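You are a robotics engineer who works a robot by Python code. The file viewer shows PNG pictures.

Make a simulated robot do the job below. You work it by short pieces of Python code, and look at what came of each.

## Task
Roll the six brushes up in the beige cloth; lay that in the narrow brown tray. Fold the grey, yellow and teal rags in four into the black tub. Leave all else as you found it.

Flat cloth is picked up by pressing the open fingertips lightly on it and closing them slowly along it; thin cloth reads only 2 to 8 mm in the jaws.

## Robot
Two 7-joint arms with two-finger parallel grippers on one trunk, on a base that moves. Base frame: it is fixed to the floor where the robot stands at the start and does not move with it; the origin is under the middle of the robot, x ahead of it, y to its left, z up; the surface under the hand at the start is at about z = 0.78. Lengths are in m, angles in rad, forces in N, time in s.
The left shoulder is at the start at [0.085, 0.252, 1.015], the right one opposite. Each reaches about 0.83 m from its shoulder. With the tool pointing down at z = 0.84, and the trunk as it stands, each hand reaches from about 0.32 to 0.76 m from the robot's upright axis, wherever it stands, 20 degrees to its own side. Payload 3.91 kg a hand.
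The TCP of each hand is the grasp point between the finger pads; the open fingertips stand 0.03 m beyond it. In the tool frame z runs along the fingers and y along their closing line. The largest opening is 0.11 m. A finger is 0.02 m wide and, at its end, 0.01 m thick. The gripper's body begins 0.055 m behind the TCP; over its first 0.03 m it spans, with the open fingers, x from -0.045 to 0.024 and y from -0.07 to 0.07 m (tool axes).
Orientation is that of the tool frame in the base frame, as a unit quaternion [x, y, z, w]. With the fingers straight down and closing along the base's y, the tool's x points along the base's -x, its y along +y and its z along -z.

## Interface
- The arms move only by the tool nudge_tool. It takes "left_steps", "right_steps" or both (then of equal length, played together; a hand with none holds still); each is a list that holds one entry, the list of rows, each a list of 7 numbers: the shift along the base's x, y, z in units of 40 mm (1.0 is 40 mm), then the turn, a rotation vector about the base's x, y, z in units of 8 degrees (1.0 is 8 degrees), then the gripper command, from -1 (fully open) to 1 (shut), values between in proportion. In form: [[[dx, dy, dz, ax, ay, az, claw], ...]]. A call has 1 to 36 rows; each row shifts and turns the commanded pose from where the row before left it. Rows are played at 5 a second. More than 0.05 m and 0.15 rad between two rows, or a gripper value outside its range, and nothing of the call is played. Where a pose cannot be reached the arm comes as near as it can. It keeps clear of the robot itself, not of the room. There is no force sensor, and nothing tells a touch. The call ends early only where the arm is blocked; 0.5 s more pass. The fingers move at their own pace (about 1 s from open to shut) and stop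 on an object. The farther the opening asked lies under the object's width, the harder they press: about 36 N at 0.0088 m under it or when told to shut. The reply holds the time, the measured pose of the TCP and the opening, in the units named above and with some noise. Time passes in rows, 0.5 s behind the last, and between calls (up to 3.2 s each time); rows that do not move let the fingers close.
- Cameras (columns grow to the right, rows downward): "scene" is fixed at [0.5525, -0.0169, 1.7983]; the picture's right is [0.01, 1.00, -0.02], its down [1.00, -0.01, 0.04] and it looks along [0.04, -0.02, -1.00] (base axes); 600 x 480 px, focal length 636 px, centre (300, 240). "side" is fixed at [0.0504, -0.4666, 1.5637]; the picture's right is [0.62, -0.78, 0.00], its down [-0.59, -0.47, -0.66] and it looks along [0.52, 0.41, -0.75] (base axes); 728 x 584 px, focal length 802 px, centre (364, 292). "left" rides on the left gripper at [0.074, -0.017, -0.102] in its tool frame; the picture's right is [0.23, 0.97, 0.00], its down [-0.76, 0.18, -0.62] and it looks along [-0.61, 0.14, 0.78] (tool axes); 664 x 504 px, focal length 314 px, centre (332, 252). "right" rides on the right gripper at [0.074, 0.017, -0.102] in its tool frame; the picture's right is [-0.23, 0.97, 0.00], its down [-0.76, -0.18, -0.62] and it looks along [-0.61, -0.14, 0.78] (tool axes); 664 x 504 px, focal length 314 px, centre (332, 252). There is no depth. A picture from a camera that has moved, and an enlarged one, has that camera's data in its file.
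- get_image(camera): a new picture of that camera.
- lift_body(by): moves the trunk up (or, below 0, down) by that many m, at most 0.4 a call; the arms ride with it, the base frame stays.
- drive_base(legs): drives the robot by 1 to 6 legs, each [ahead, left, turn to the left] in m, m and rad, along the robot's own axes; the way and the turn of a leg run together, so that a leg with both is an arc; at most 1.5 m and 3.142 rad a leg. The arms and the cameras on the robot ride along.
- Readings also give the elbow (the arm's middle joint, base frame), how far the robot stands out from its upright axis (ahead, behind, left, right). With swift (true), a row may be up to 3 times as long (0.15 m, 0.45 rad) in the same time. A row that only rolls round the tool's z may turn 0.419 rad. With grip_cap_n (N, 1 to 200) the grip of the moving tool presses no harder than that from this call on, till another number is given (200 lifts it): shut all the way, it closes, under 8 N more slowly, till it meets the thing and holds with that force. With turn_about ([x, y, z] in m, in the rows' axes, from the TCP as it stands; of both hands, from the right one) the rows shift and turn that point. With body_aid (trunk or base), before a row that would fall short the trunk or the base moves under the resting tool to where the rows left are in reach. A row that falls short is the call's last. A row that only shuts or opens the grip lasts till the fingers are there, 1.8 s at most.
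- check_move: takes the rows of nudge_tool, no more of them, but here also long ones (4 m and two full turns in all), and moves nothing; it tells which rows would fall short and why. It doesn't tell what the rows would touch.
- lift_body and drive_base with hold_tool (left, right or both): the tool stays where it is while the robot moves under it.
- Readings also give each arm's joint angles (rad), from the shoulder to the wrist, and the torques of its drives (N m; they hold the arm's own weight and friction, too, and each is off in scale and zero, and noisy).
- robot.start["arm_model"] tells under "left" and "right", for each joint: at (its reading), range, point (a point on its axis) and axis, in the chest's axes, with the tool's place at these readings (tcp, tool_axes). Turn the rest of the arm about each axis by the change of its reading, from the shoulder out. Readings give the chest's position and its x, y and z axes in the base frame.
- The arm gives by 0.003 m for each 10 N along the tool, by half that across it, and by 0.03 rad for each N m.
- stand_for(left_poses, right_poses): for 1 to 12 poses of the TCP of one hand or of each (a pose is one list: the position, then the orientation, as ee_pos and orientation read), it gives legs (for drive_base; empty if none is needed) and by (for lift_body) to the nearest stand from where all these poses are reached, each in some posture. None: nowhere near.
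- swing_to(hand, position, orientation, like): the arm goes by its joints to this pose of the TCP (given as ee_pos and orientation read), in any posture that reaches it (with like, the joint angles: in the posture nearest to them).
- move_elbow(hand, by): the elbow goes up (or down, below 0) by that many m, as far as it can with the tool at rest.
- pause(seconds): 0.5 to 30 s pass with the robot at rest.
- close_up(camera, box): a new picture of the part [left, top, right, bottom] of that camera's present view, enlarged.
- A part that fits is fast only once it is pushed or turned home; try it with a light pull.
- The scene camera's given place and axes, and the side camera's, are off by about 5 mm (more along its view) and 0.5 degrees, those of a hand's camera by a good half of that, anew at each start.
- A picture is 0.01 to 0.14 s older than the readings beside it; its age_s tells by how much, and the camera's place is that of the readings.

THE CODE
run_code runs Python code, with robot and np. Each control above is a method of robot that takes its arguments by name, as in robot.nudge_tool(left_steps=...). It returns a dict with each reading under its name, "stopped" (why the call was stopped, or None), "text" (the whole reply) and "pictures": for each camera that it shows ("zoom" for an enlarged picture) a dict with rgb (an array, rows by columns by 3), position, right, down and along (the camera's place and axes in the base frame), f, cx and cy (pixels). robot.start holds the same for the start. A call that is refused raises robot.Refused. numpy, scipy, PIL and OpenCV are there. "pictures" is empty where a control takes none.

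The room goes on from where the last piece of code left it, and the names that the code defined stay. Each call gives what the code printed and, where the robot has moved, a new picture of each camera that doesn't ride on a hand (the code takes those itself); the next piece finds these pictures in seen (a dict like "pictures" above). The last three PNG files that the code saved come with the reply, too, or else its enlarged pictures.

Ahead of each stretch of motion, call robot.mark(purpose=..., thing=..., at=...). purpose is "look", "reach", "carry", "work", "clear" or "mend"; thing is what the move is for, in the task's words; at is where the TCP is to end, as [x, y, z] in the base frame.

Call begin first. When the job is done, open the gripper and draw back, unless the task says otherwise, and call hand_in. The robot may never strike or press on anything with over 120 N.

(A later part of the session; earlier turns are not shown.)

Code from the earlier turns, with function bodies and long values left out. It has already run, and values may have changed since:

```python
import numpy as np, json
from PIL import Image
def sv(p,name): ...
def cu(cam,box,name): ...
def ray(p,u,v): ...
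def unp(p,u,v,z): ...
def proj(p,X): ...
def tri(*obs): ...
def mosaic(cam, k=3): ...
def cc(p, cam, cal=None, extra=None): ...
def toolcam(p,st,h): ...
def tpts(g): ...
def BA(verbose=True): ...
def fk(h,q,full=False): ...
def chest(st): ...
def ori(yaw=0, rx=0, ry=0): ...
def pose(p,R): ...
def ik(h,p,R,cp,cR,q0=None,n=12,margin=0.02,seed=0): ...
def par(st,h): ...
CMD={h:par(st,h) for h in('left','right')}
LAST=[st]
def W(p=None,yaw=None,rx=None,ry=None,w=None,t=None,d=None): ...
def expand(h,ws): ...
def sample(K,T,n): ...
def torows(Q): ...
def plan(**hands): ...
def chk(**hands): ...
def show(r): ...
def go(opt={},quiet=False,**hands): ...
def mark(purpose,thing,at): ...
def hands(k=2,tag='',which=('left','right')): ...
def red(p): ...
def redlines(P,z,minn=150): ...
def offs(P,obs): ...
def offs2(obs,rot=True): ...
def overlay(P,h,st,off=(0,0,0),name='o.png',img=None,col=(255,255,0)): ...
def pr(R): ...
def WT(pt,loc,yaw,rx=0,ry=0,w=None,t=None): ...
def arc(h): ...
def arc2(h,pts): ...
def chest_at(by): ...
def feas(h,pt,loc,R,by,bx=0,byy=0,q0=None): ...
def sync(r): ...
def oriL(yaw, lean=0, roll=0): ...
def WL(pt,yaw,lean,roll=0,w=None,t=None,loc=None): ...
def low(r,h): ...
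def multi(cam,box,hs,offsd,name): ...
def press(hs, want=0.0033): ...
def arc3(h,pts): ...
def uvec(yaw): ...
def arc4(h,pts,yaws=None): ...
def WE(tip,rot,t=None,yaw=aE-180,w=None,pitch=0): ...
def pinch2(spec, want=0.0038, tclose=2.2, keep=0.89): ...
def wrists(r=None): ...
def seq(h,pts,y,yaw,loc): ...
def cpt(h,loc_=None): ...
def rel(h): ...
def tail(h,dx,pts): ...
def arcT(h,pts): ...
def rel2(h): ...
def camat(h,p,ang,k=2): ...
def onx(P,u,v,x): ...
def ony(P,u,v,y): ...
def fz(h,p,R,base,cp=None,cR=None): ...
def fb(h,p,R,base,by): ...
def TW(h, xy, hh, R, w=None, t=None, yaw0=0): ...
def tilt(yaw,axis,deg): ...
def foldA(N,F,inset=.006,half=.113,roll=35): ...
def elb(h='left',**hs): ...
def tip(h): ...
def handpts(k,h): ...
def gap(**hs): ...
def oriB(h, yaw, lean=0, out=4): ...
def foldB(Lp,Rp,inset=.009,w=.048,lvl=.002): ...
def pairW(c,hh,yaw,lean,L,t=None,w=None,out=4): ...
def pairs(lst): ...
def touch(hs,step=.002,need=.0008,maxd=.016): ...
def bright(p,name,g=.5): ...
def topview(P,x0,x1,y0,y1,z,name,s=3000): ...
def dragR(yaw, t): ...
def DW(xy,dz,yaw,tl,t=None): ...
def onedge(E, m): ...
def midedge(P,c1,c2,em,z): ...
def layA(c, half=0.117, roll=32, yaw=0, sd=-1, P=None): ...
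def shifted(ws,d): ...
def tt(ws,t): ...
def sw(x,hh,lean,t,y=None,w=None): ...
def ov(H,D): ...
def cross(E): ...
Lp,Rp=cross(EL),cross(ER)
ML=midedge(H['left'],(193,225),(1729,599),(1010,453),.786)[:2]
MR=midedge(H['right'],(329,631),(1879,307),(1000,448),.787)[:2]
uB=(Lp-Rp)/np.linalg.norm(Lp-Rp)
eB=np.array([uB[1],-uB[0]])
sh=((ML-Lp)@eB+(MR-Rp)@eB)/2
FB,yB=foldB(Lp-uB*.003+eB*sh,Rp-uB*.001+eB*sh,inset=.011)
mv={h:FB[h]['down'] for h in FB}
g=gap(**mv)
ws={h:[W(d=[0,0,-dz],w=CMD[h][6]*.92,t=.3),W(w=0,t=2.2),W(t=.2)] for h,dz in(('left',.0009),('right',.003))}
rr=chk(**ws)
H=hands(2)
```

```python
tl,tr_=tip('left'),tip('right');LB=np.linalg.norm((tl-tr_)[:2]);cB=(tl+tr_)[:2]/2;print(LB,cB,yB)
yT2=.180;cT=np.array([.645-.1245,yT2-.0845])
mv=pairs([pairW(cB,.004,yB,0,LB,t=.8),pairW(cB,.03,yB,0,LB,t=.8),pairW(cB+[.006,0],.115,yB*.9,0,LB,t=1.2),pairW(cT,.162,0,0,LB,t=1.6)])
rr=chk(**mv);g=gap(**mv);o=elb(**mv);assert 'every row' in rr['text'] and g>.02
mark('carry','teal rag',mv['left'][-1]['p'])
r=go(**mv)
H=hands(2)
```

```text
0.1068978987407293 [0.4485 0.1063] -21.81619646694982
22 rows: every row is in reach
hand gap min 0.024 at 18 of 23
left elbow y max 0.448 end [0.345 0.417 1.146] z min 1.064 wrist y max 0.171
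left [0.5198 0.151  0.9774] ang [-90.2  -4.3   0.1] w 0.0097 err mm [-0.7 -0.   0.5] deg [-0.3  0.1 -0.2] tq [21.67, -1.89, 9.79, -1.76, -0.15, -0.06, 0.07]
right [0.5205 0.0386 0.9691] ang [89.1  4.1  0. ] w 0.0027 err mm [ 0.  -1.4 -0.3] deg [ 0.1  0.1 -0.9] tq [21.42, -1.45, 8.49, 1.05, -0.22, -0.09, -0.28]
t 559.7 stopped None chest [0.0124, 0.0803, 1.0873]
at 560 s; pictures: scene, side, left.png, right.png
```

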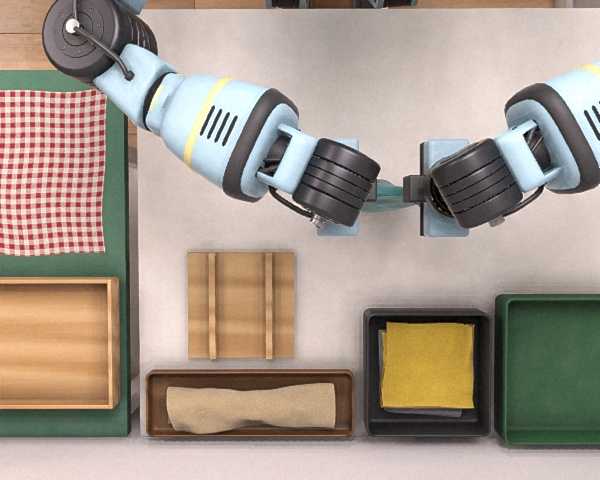

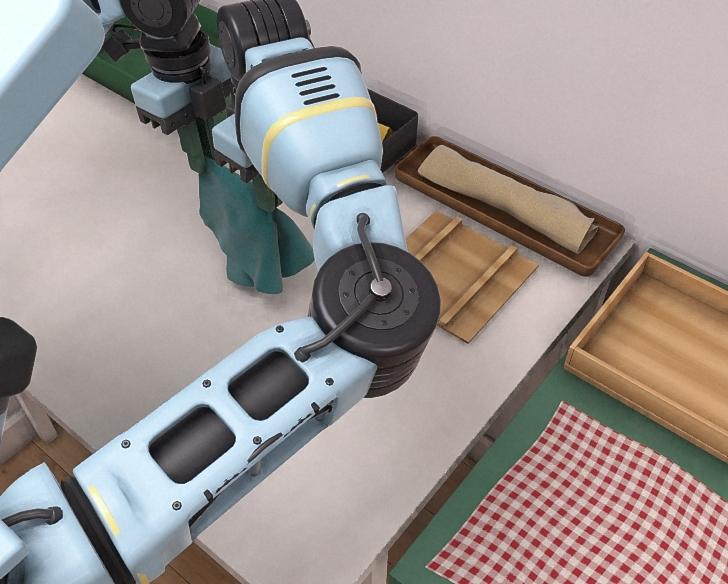

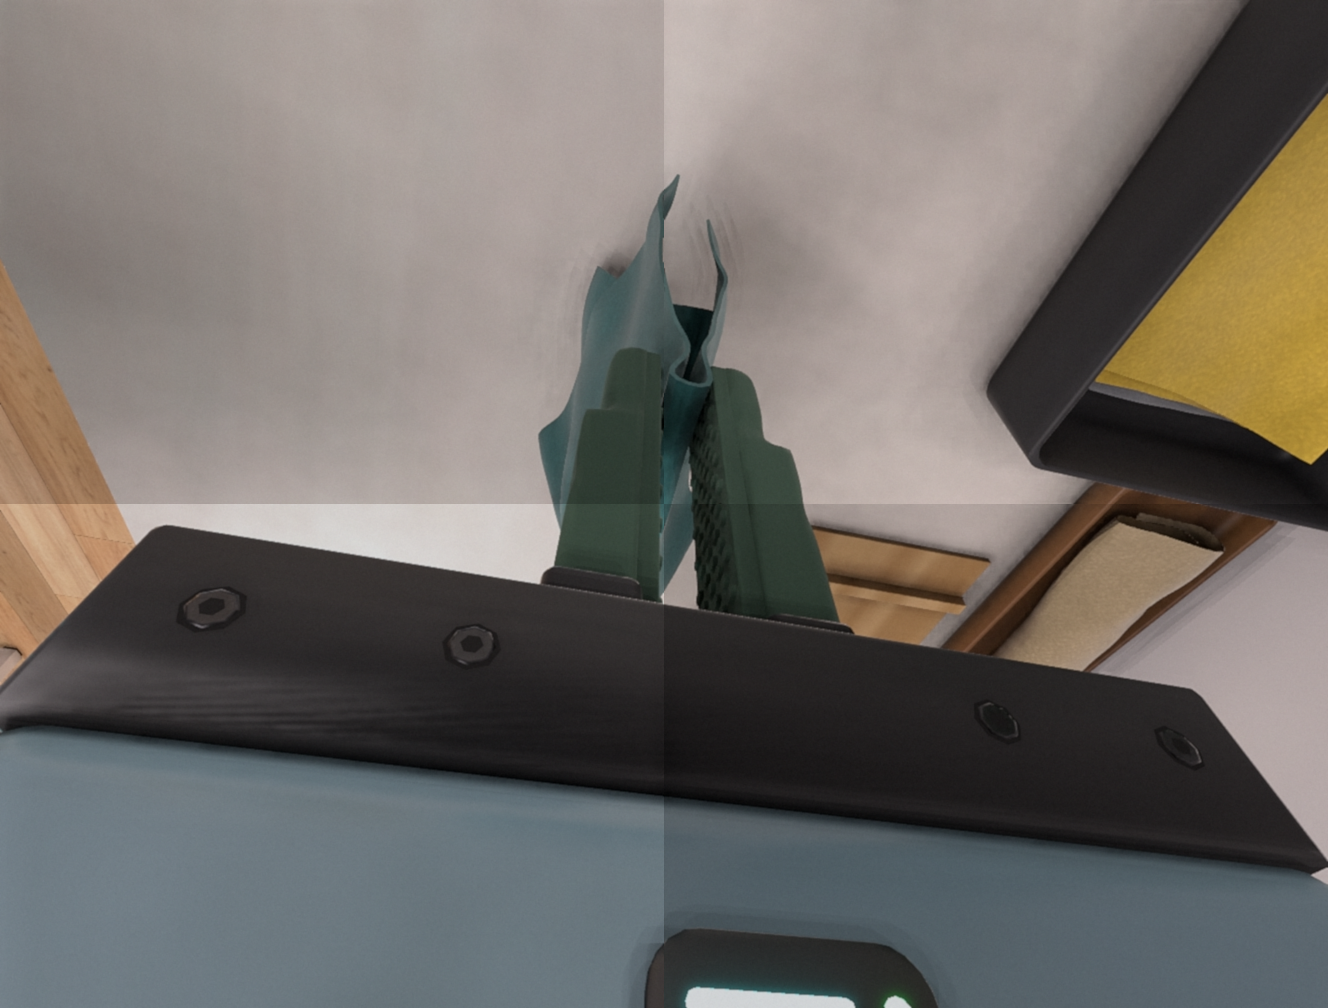

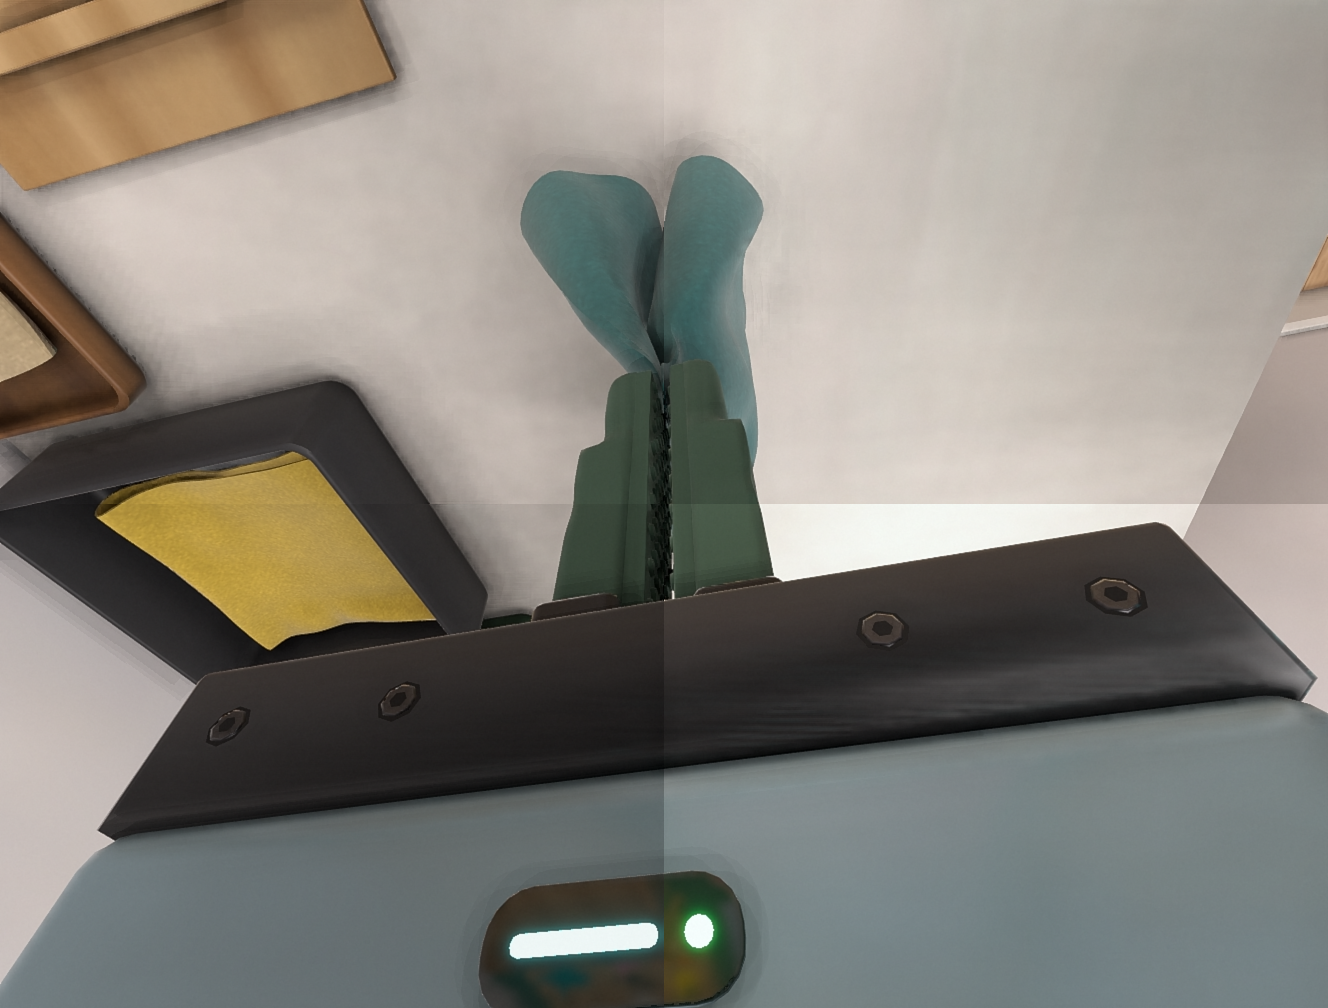

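```python
A=cu('side',[170,130,350,310],'a.png');B=cu('left',[250,70,410,270],'b.png');C=cu('scene',[340,150,450,240],'c.png')
```

```text
at 560 s; pictures: a.png, b.png, c.png
```

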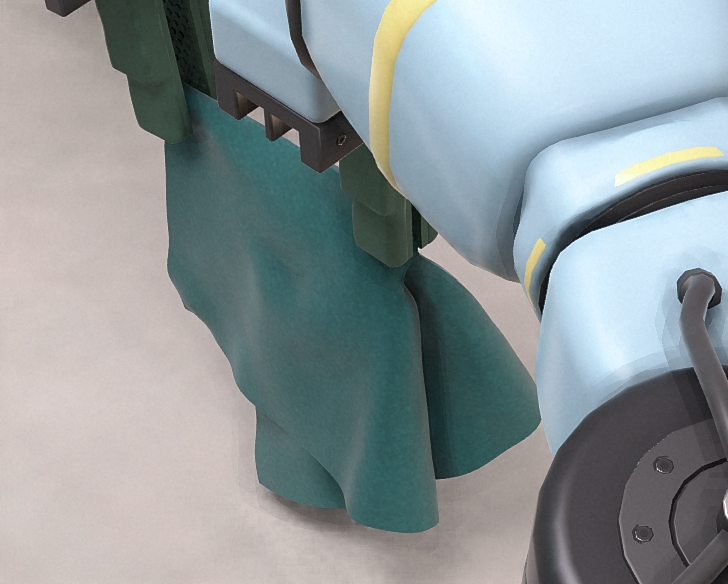

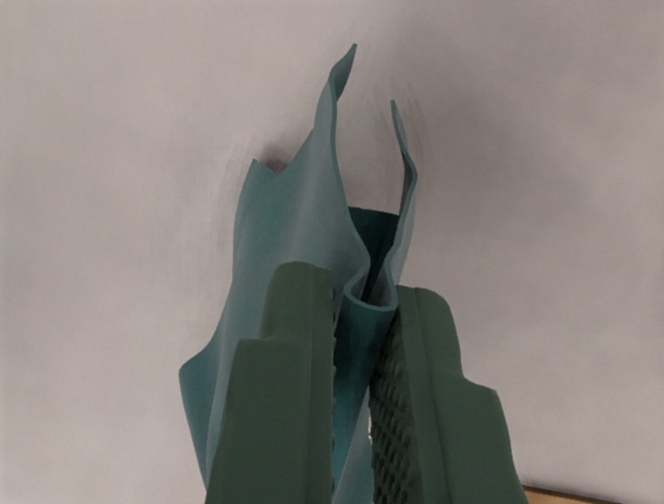

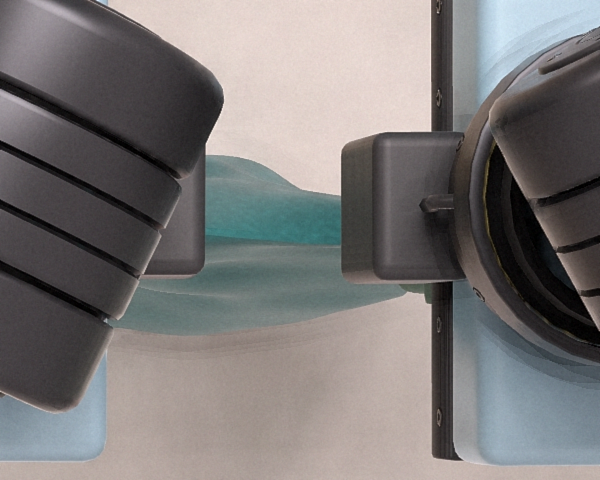

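```python
dv=np.array([np.cos(np.radians(123)),np.sin(np.radians(123))]);p0=np.array([.55,.06])
def LW(p,hh,yaw,t,lean=0):return TW('left',p,hh,tilt(yaw,[dv[1],-dv[0]],lean),t=t,yaw0=-70)
hl=[TW('left',tip('left')[:2]+[0,.003],.175,oriB('left',0),t=.8,yaw0=-90),LW([.525,.14],.235,-82,.9),LW(p0,.305,-57,1.6)]
hr=[W(d=[0,-.002,.013],w=.03,t=.8),W([.52,-.06,1.0],yaw=65,rx=2,ry=0,w=.04,t=.9),W([.53,-.19,.95],yaw=-10,rx=0,ry=0,w=.044,t=1.6)]
lay=[LW(p0+dv*s,hh,-57,t,ln) for s,hh,t,ln in((.025,.27,.6,0),(.075,.215,.7,0),(.135,.155,.7,0),(.195,.095,.7,0),(.245,.045,.7,0),(.275,.018,.7,0))]
rr=chk(left=hl,right=hr);g=gap(left=hl,right=hr);o=elb(left=hl+lay);chk(left=hl+lay);print(lay[-1])
```

```text
25 rows: every row is in reach
hand gap min 0.026 at 0 of 26
left elbow y max 0.562 end [0.272 0.562 1.095] z min 1.095 wrist y max 0.291
37 rows: left hand would fall short: row 12, 13, 14, 15, 16 (row 12: the arm would meet the other arm; short by 0.013 m and 0.052 rad; another posture of the arm reaches the last pose; with body_aid the robot looks for a place from which the rows are in reach)
{'p': array([0.4002, 0.2906, 0.833 ]), 'yaw': np.float64(-57.0), 'rx': np.float64(0.0), 'ry': np.float64(0.0), 'w': None, 't': 0.7, 'd': None}
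at 560 s; pictures: scene, side
```

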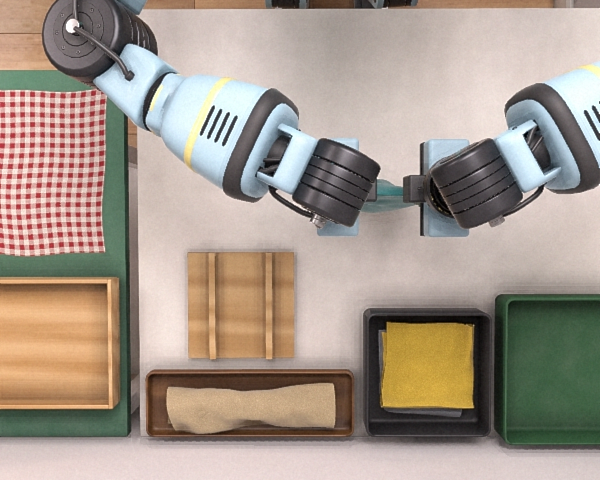

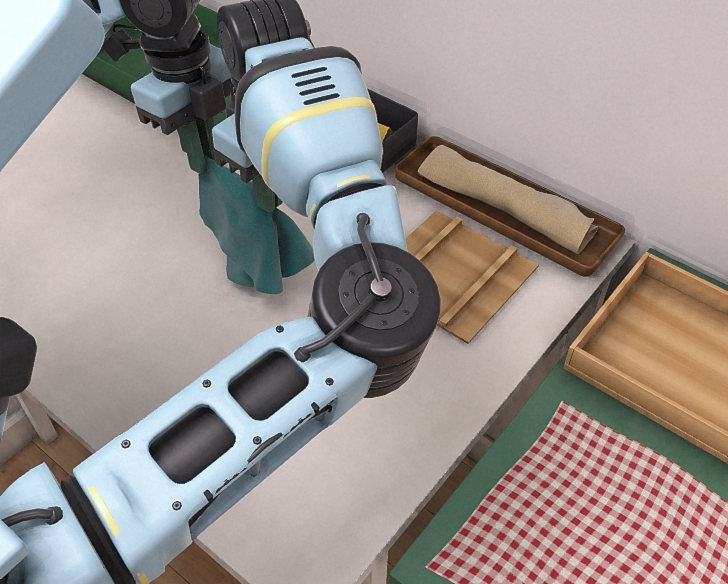

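```python
mark('mend','teal rag',hl[-1]['p'])
r=go(left=hl,right=hr)
H=hands(1)
```

```text
left [0.5485 0.061  1.1195] ang [-57.4  -0.1  -0.2] w 0.0097 err mm [-1.5  1.  -0.5] deg [-0.1 -0.2 -0.4] tq [22.22, 1.97, 6.38, -2.61, -0.12, 0.08, 0.03]
right [ 0.5295 -0.1914  0.9496] ang [-10.9  -0.   -0.2] w 0.0437 err mm [-0.5 -1.4 -0.4] deg [-0.  -0.2 -0.9] tq [20.03, -1.64, 9.68, 1.34, -0.11, 0.03, -0.26]
t 565.5 stopped None chest [0.0122, 0.0806, 1.0863]
at 567 s; pictures: scene, side, left.png, right.png
```

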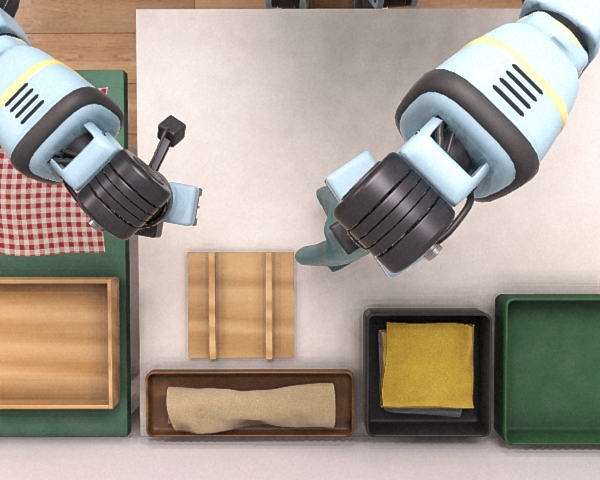

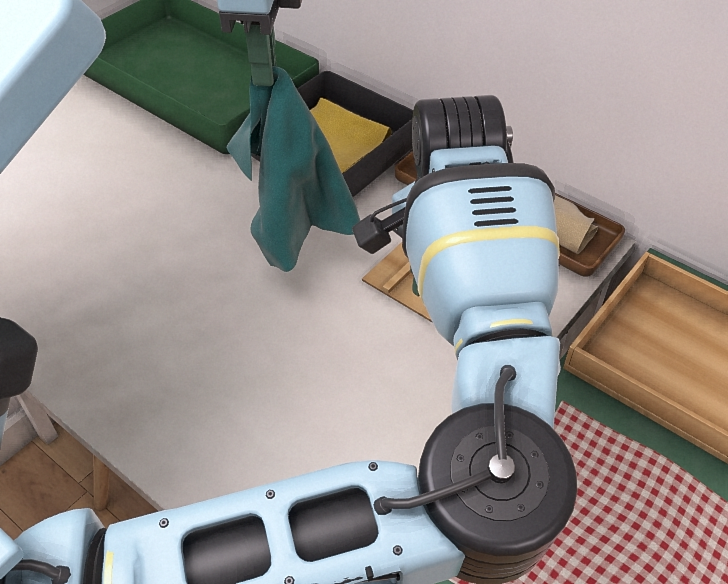

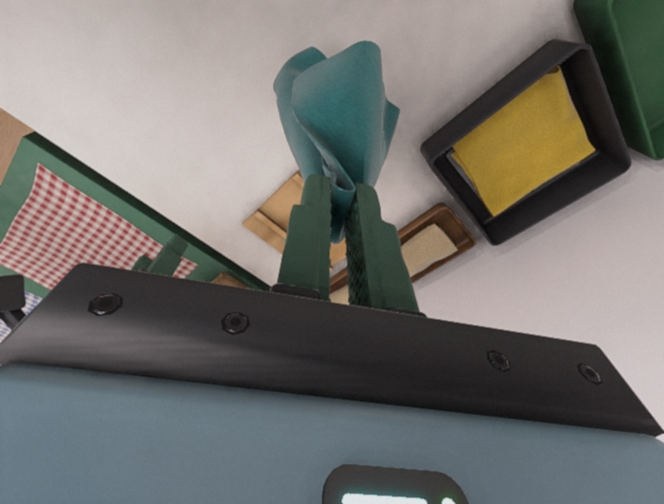

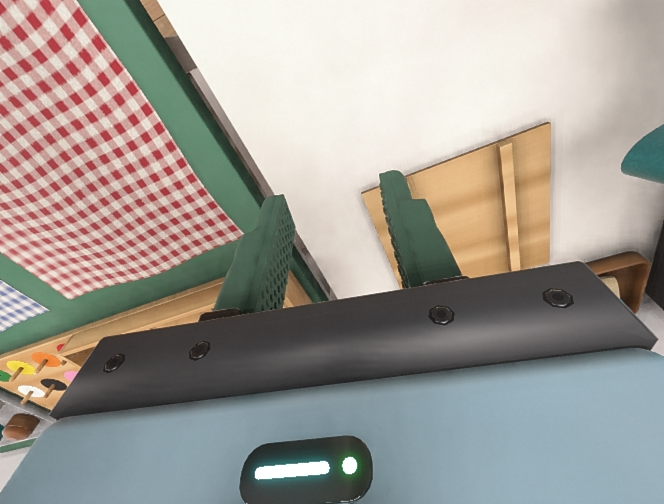

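```python
A=cu('side',[200,50,400,290],'a.png')
print('E2',tri((cc(seen['side'],'side'),357,230),(cc(seen['scene'],'scene'),296,256)))
rr=chk(left=lay);assert 'every row' in rr['text']
mark('mend','teal rag',lay[-1]['p'])
r=go(left=lay)
H=hands(1)
```

```text
E2 (array([ 0.6078, -0.0179,  0.8683]), [0.0016, 0.0016])
21 rows: every row is in reach
left [0.3988 0.2914 0.8321] ang [-57.4  -0.1  -0.2] w 0.0097 err mm [-1.4  0.8 -0.9] deg [-0.1 -0.2 -0.4] tq [15.84, -2.87, 9.32, -0.8, -0.06, 0.0, -0.05]
right [ 0.5295 -0.1915  0.9496] ang [-10.8  -0.   -0.2] w 0.0437 err mm [-0.5 -1.5 -0.4] deg [-0.  -0.2 -0.8] tq [20.36, -1.46, 9.58, 0.7, -0.14, 0.03, -0.21]
t 571.5 stopped None chest [0.0123, 0.0804, 1.0871]
at 572 s; pictures: scene, side, a.png, left.png, right.png
```

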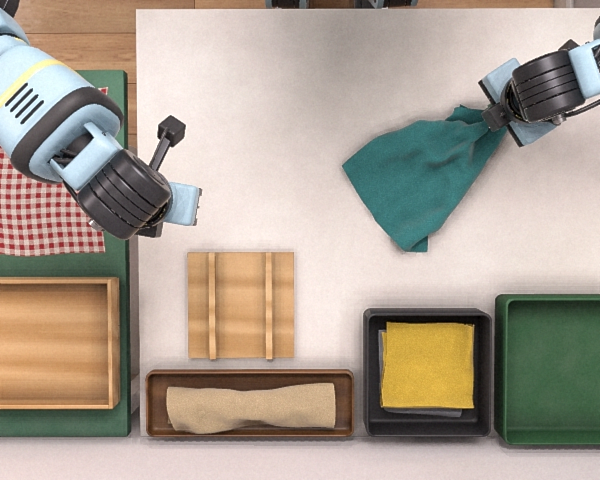

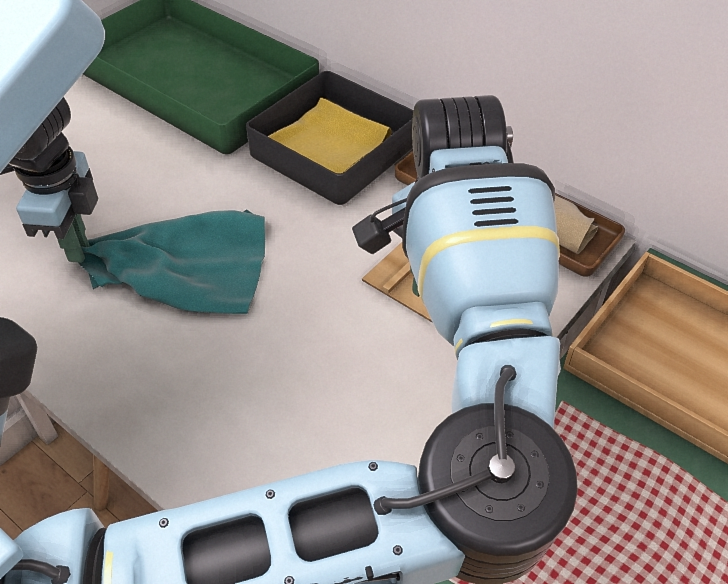

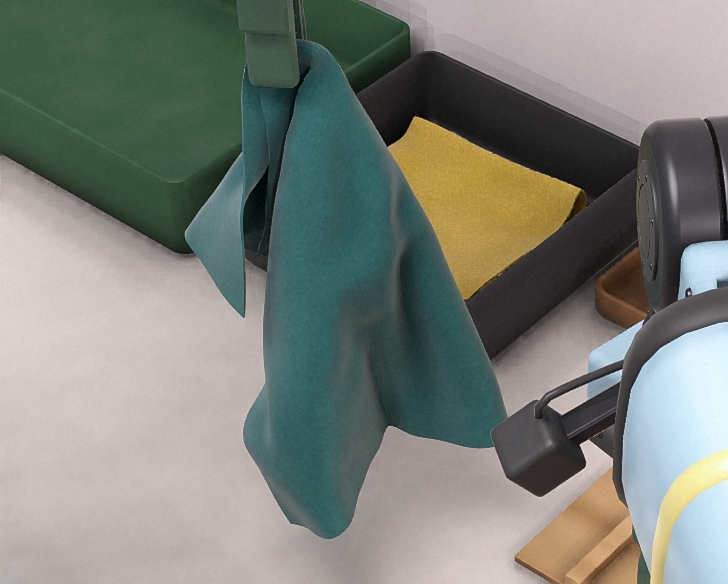

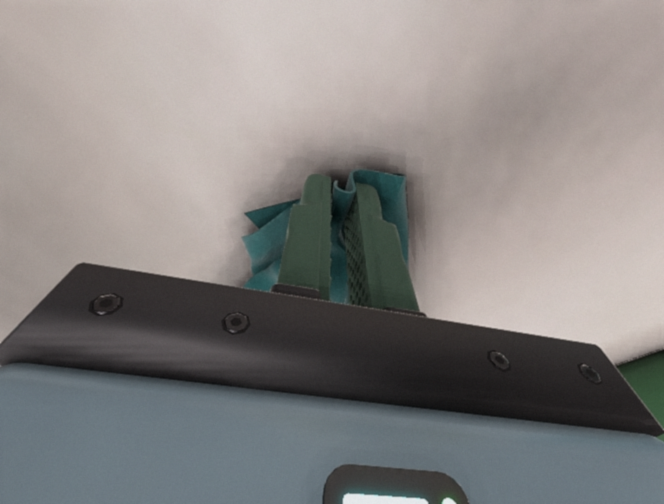

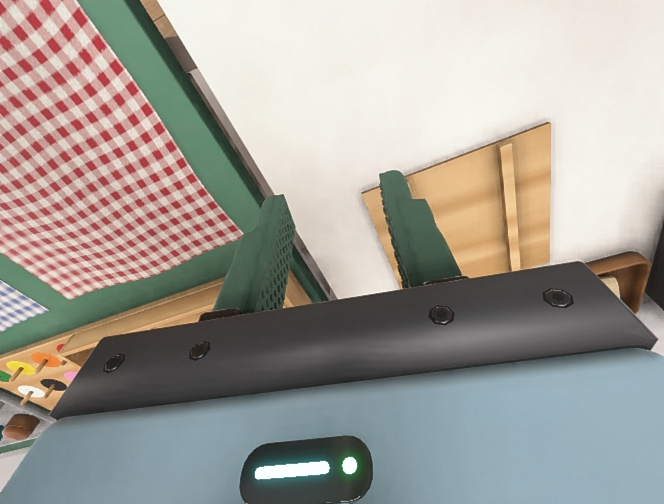

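```python
A=cu('side',[60,180,290,340],'a.png');Sc=cu('scene',[325,85,525,270],'b.png');C=cu('side',[200,190,290,325],'c.png')
```

```text
at 572 s; pictures: a.png, b.png, c.png
```

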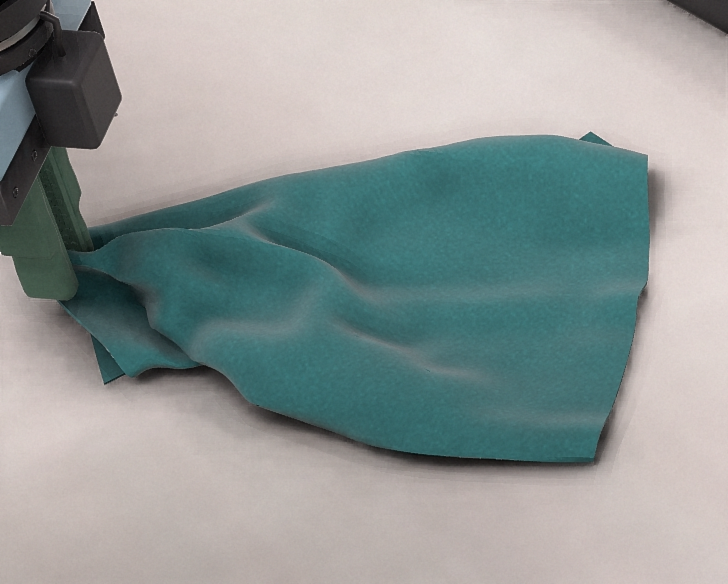

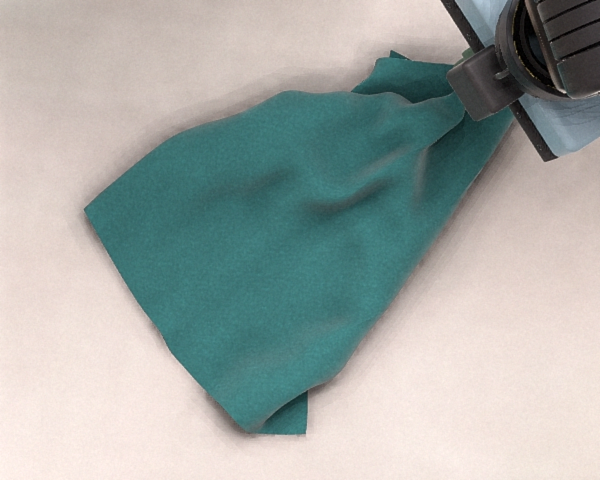

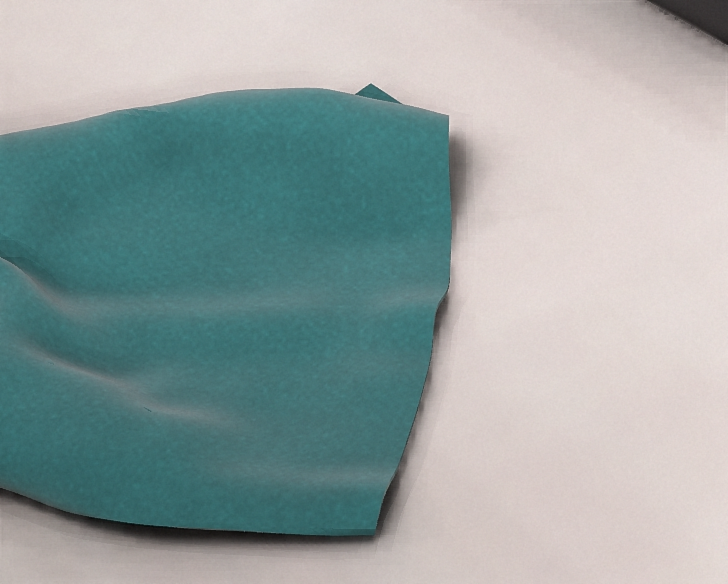

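```python
Scc=cc(Sc,'scene')
for uv,z in(((84,208),.79),((170,350),.785),((248,432),.80),((307,434),.781)):print(unp(Scc,*uv,z).round(4))
Ac=cc(A,'side')
for a,b in(((84,208),(596,460)),((248,432),(648,156)),((307,434),(590,131))):print(tri((Scc,*a),(Ac,*b)))
ax=[dv[1],-dv[0]]
def RW(p,hh,lean,t,w=None):return TW('right',p,hh,tilt(123,ax,lean),t=t,w=w,yaw0=120)
vw=[W([.535,-.09,.91],yaw=60,rx=10,ry=5,t=1.5),RW([.55,.035],.04,30,1.8,w=.044)]
rr=chk(right=vw);g=gap(right=vw);o=elb('right',right=vw);print(vw[-1])
print(robot.start['arm_model']['right'][-1] if isinstance(robot.start['arm_model']['right'],list) else {k:v for k,v in robot.start['arm_model']['right'].items()})
print(LAST[0]['right_joint angles'])
```

```text
[0.4707 0.0544 0.79  ]
[0.5578 0.1065 0.785 ]
[0.608  0.1516 0.8   ]
[0.6108 0.191  0.781 ]
(array([0.4706, 0.0544, 0.7818]), [0.0008, 0.0008])
(array([0.6089, 0.1529, 0.7894]), [0.0005, 0.0005])
(array([0.6108, 0.1909, 0.7813]), [0.0, 0.0])
25 rows: every row is in reach
hand gap min 0.255 at 25 of 26
right elbow y max -0.226 end [ 0.351 -0.226  1.007] z min 1.007 wrist y max -0.057
{'p': array([0.5582, 0.0224, 0.8435]), 'yaw': np.float64(126.86517792357704), 'rx': np.float64(24.792628302809742), 'ry': np.float64(17.45562402802514), 'w': 0.044, 't': 1.8, 'd': None}
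{'at': [2.15251, 1.02049, -1.11108, 1.75144, 1.63974, -2.0087, 0.74752], 'range': [[-1.15192, 2.96706], [-0.40143, 2.56563], [-2.56563, 2.56563], [0.03491, 2.51327], [-2.86234, 2.86234], [-2.00713, 2.00713], [-3.00197, 3.00197]], 'point': [[0.02, -0.182, 0.0], [0.02, -0.252, 0.0], [0.0636, -0.3371, 0.0287], [0.1773, -0.5216, 0.1193], [0.2227, -0.4839, 0.2034], [0.2874, -0.3556, 0.3551], [0.3186, -0.3558, 0.3098]], 'axis': [[0.0, -1.0, 0.0], [0.5494, 0.0, -0.8355], [0.4369, -0.8524, 0.2873], [-0.8084, -0.232, 0.541], [0.3096, 0.6142, 0.7259], [0.5552, -0.7365, 0.3863], [0.5678, -0.0037, -0.8232]], 'slides': [False, False, False, False, False, False, False], 'tcp': [0.3953, -0.3563, 0.1987], 'tool_axes': [[-0.8231, 0.0046, -0.5678], [0.0059, 1.0, -0.0004], [0.5678, -0.0037, -0.8232]]}
[2.161, 0.763, -1.445, 1.527, 1.592, -1.724, 0.956]
at 572 s; pictures: scene, side
```

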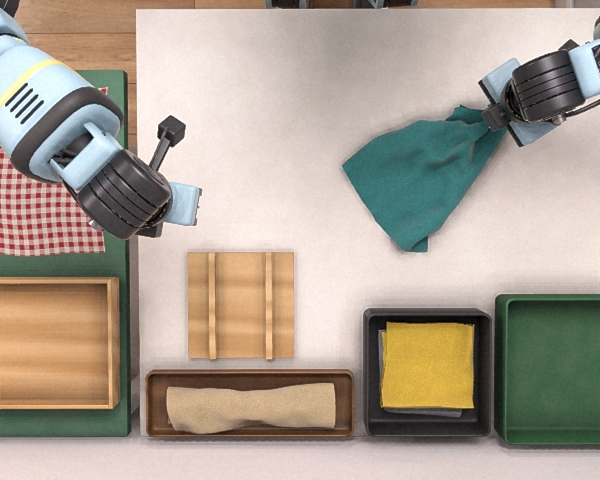

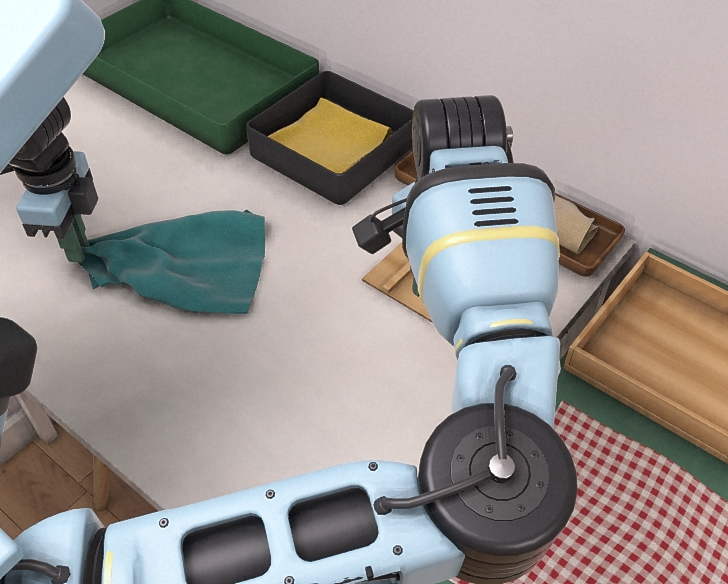

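```python
mark('mend','teal rag',vw[-1]['p'])
r=go(right=vw)
H=hands(3,which=('right',))
```

```text
left [0.3991 0.2911 0.8321] ang [-57.4  -0.1  -0.1] w 0.0097 err mm [-1.1  0.5 -0.9] deg [-0.1 -0.1 -0.4] tq [16.32, -2.6, 9.56, -0.49, -0.07, 0.03, 0.01]
right [0.558  0.0206 0.8429] ang [125.9  24.9  17.6] w 0.0437 err mm [-0.2 -1.8 -0.6] deg [-0.1  0.6 -0.9] tq [23.69, -1.32, 8.01, 3.79, 0.45, 0.23, -0.19]
t 576.7 stopped None chest [0.0123, 0.0804, 1.0872]
at 577 s; pictures: scene, side, right.png
```

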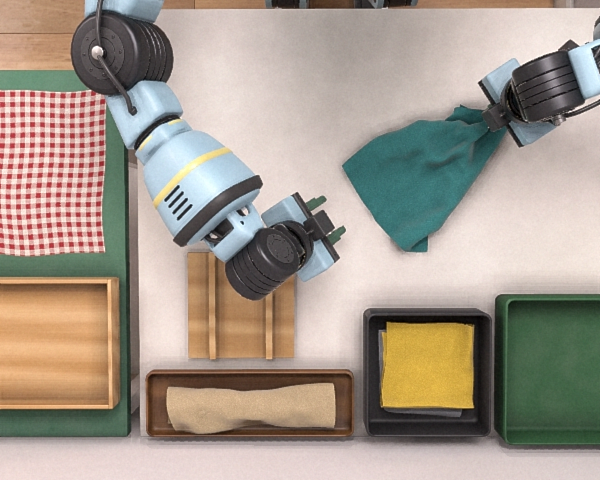

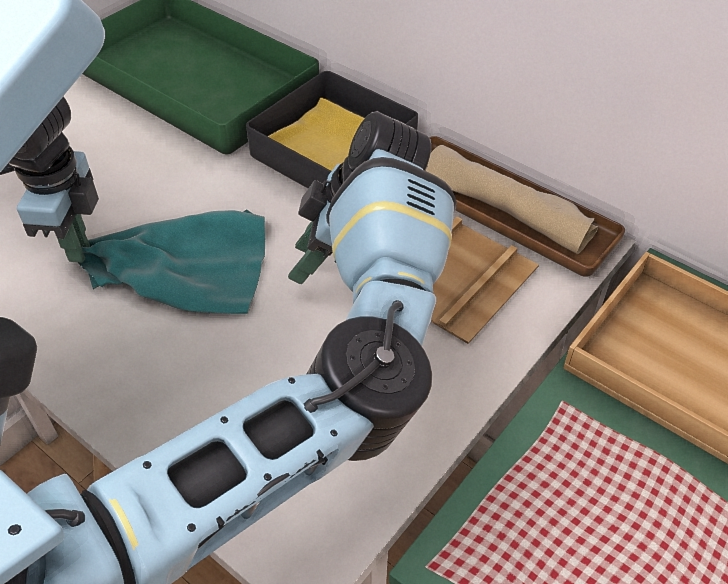

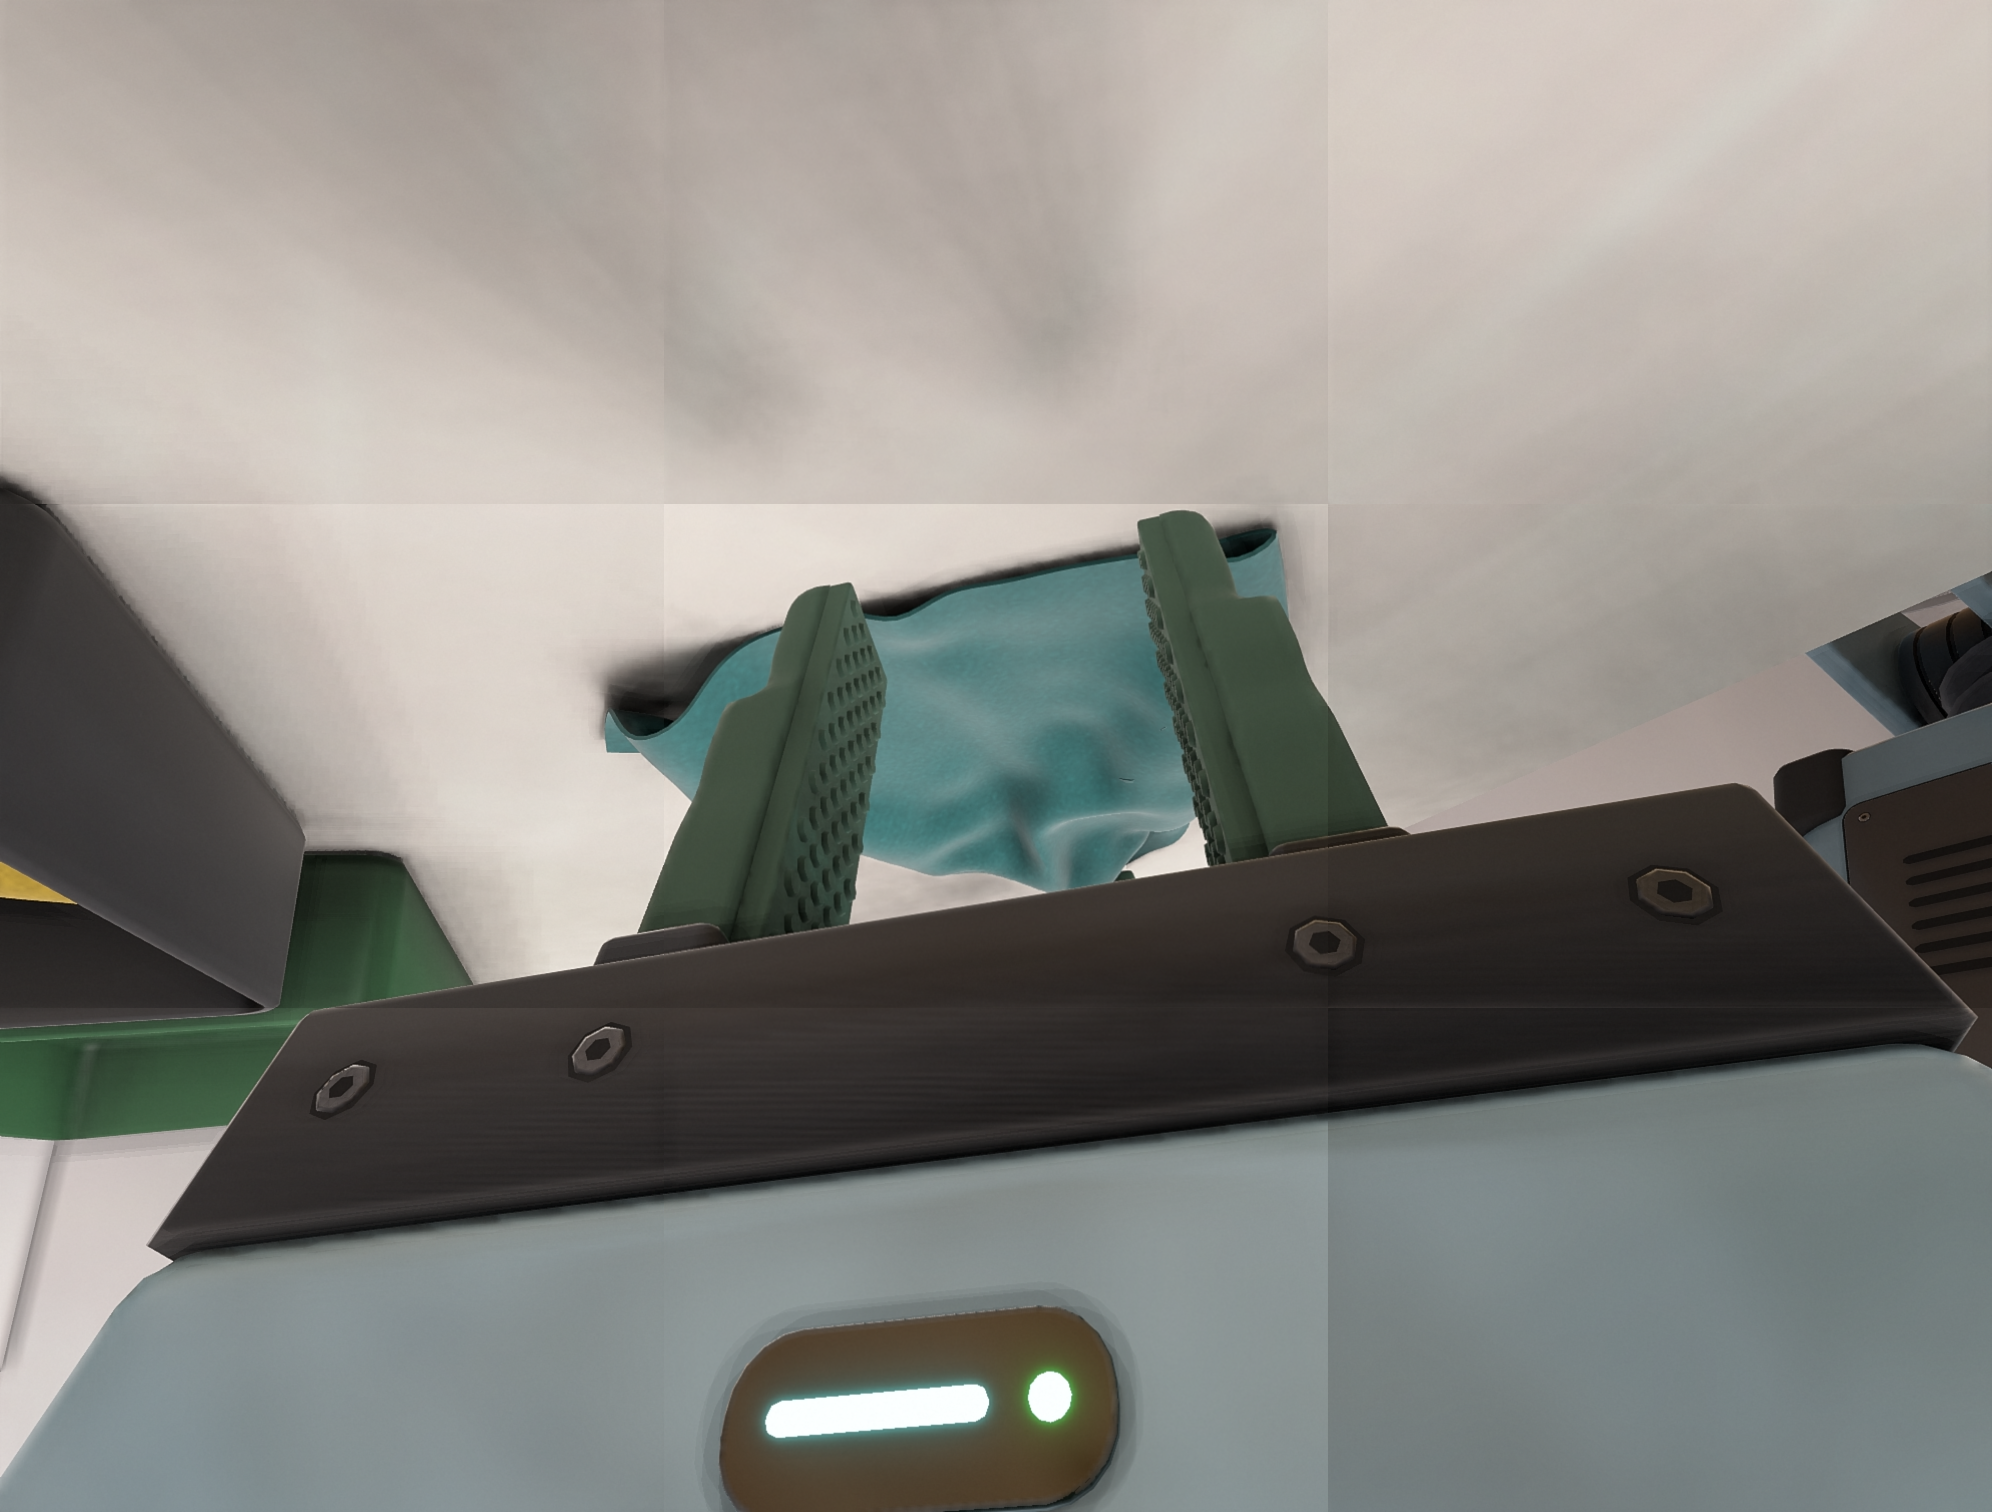

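```python
E1_=cu('right',[185,195,295,275],'a.png');bright(E1_,'a.png') if False else None
E2_=cu('right',[345,145,455,225],'b.png')
def gam(P,name,g=.5):Image.fromarray((255*(P['rgb']/255.)**g).astype('u1')).rotate(180).resize((1328,1008),Image.LANCZOS).save(name)
gam(E1_,'a.png');gam(E2_,'b.png');print(E1_['rgb'].shape)
```

```text
(504, 664, 3)
at 577 s; pictures: a.png, b.png
```

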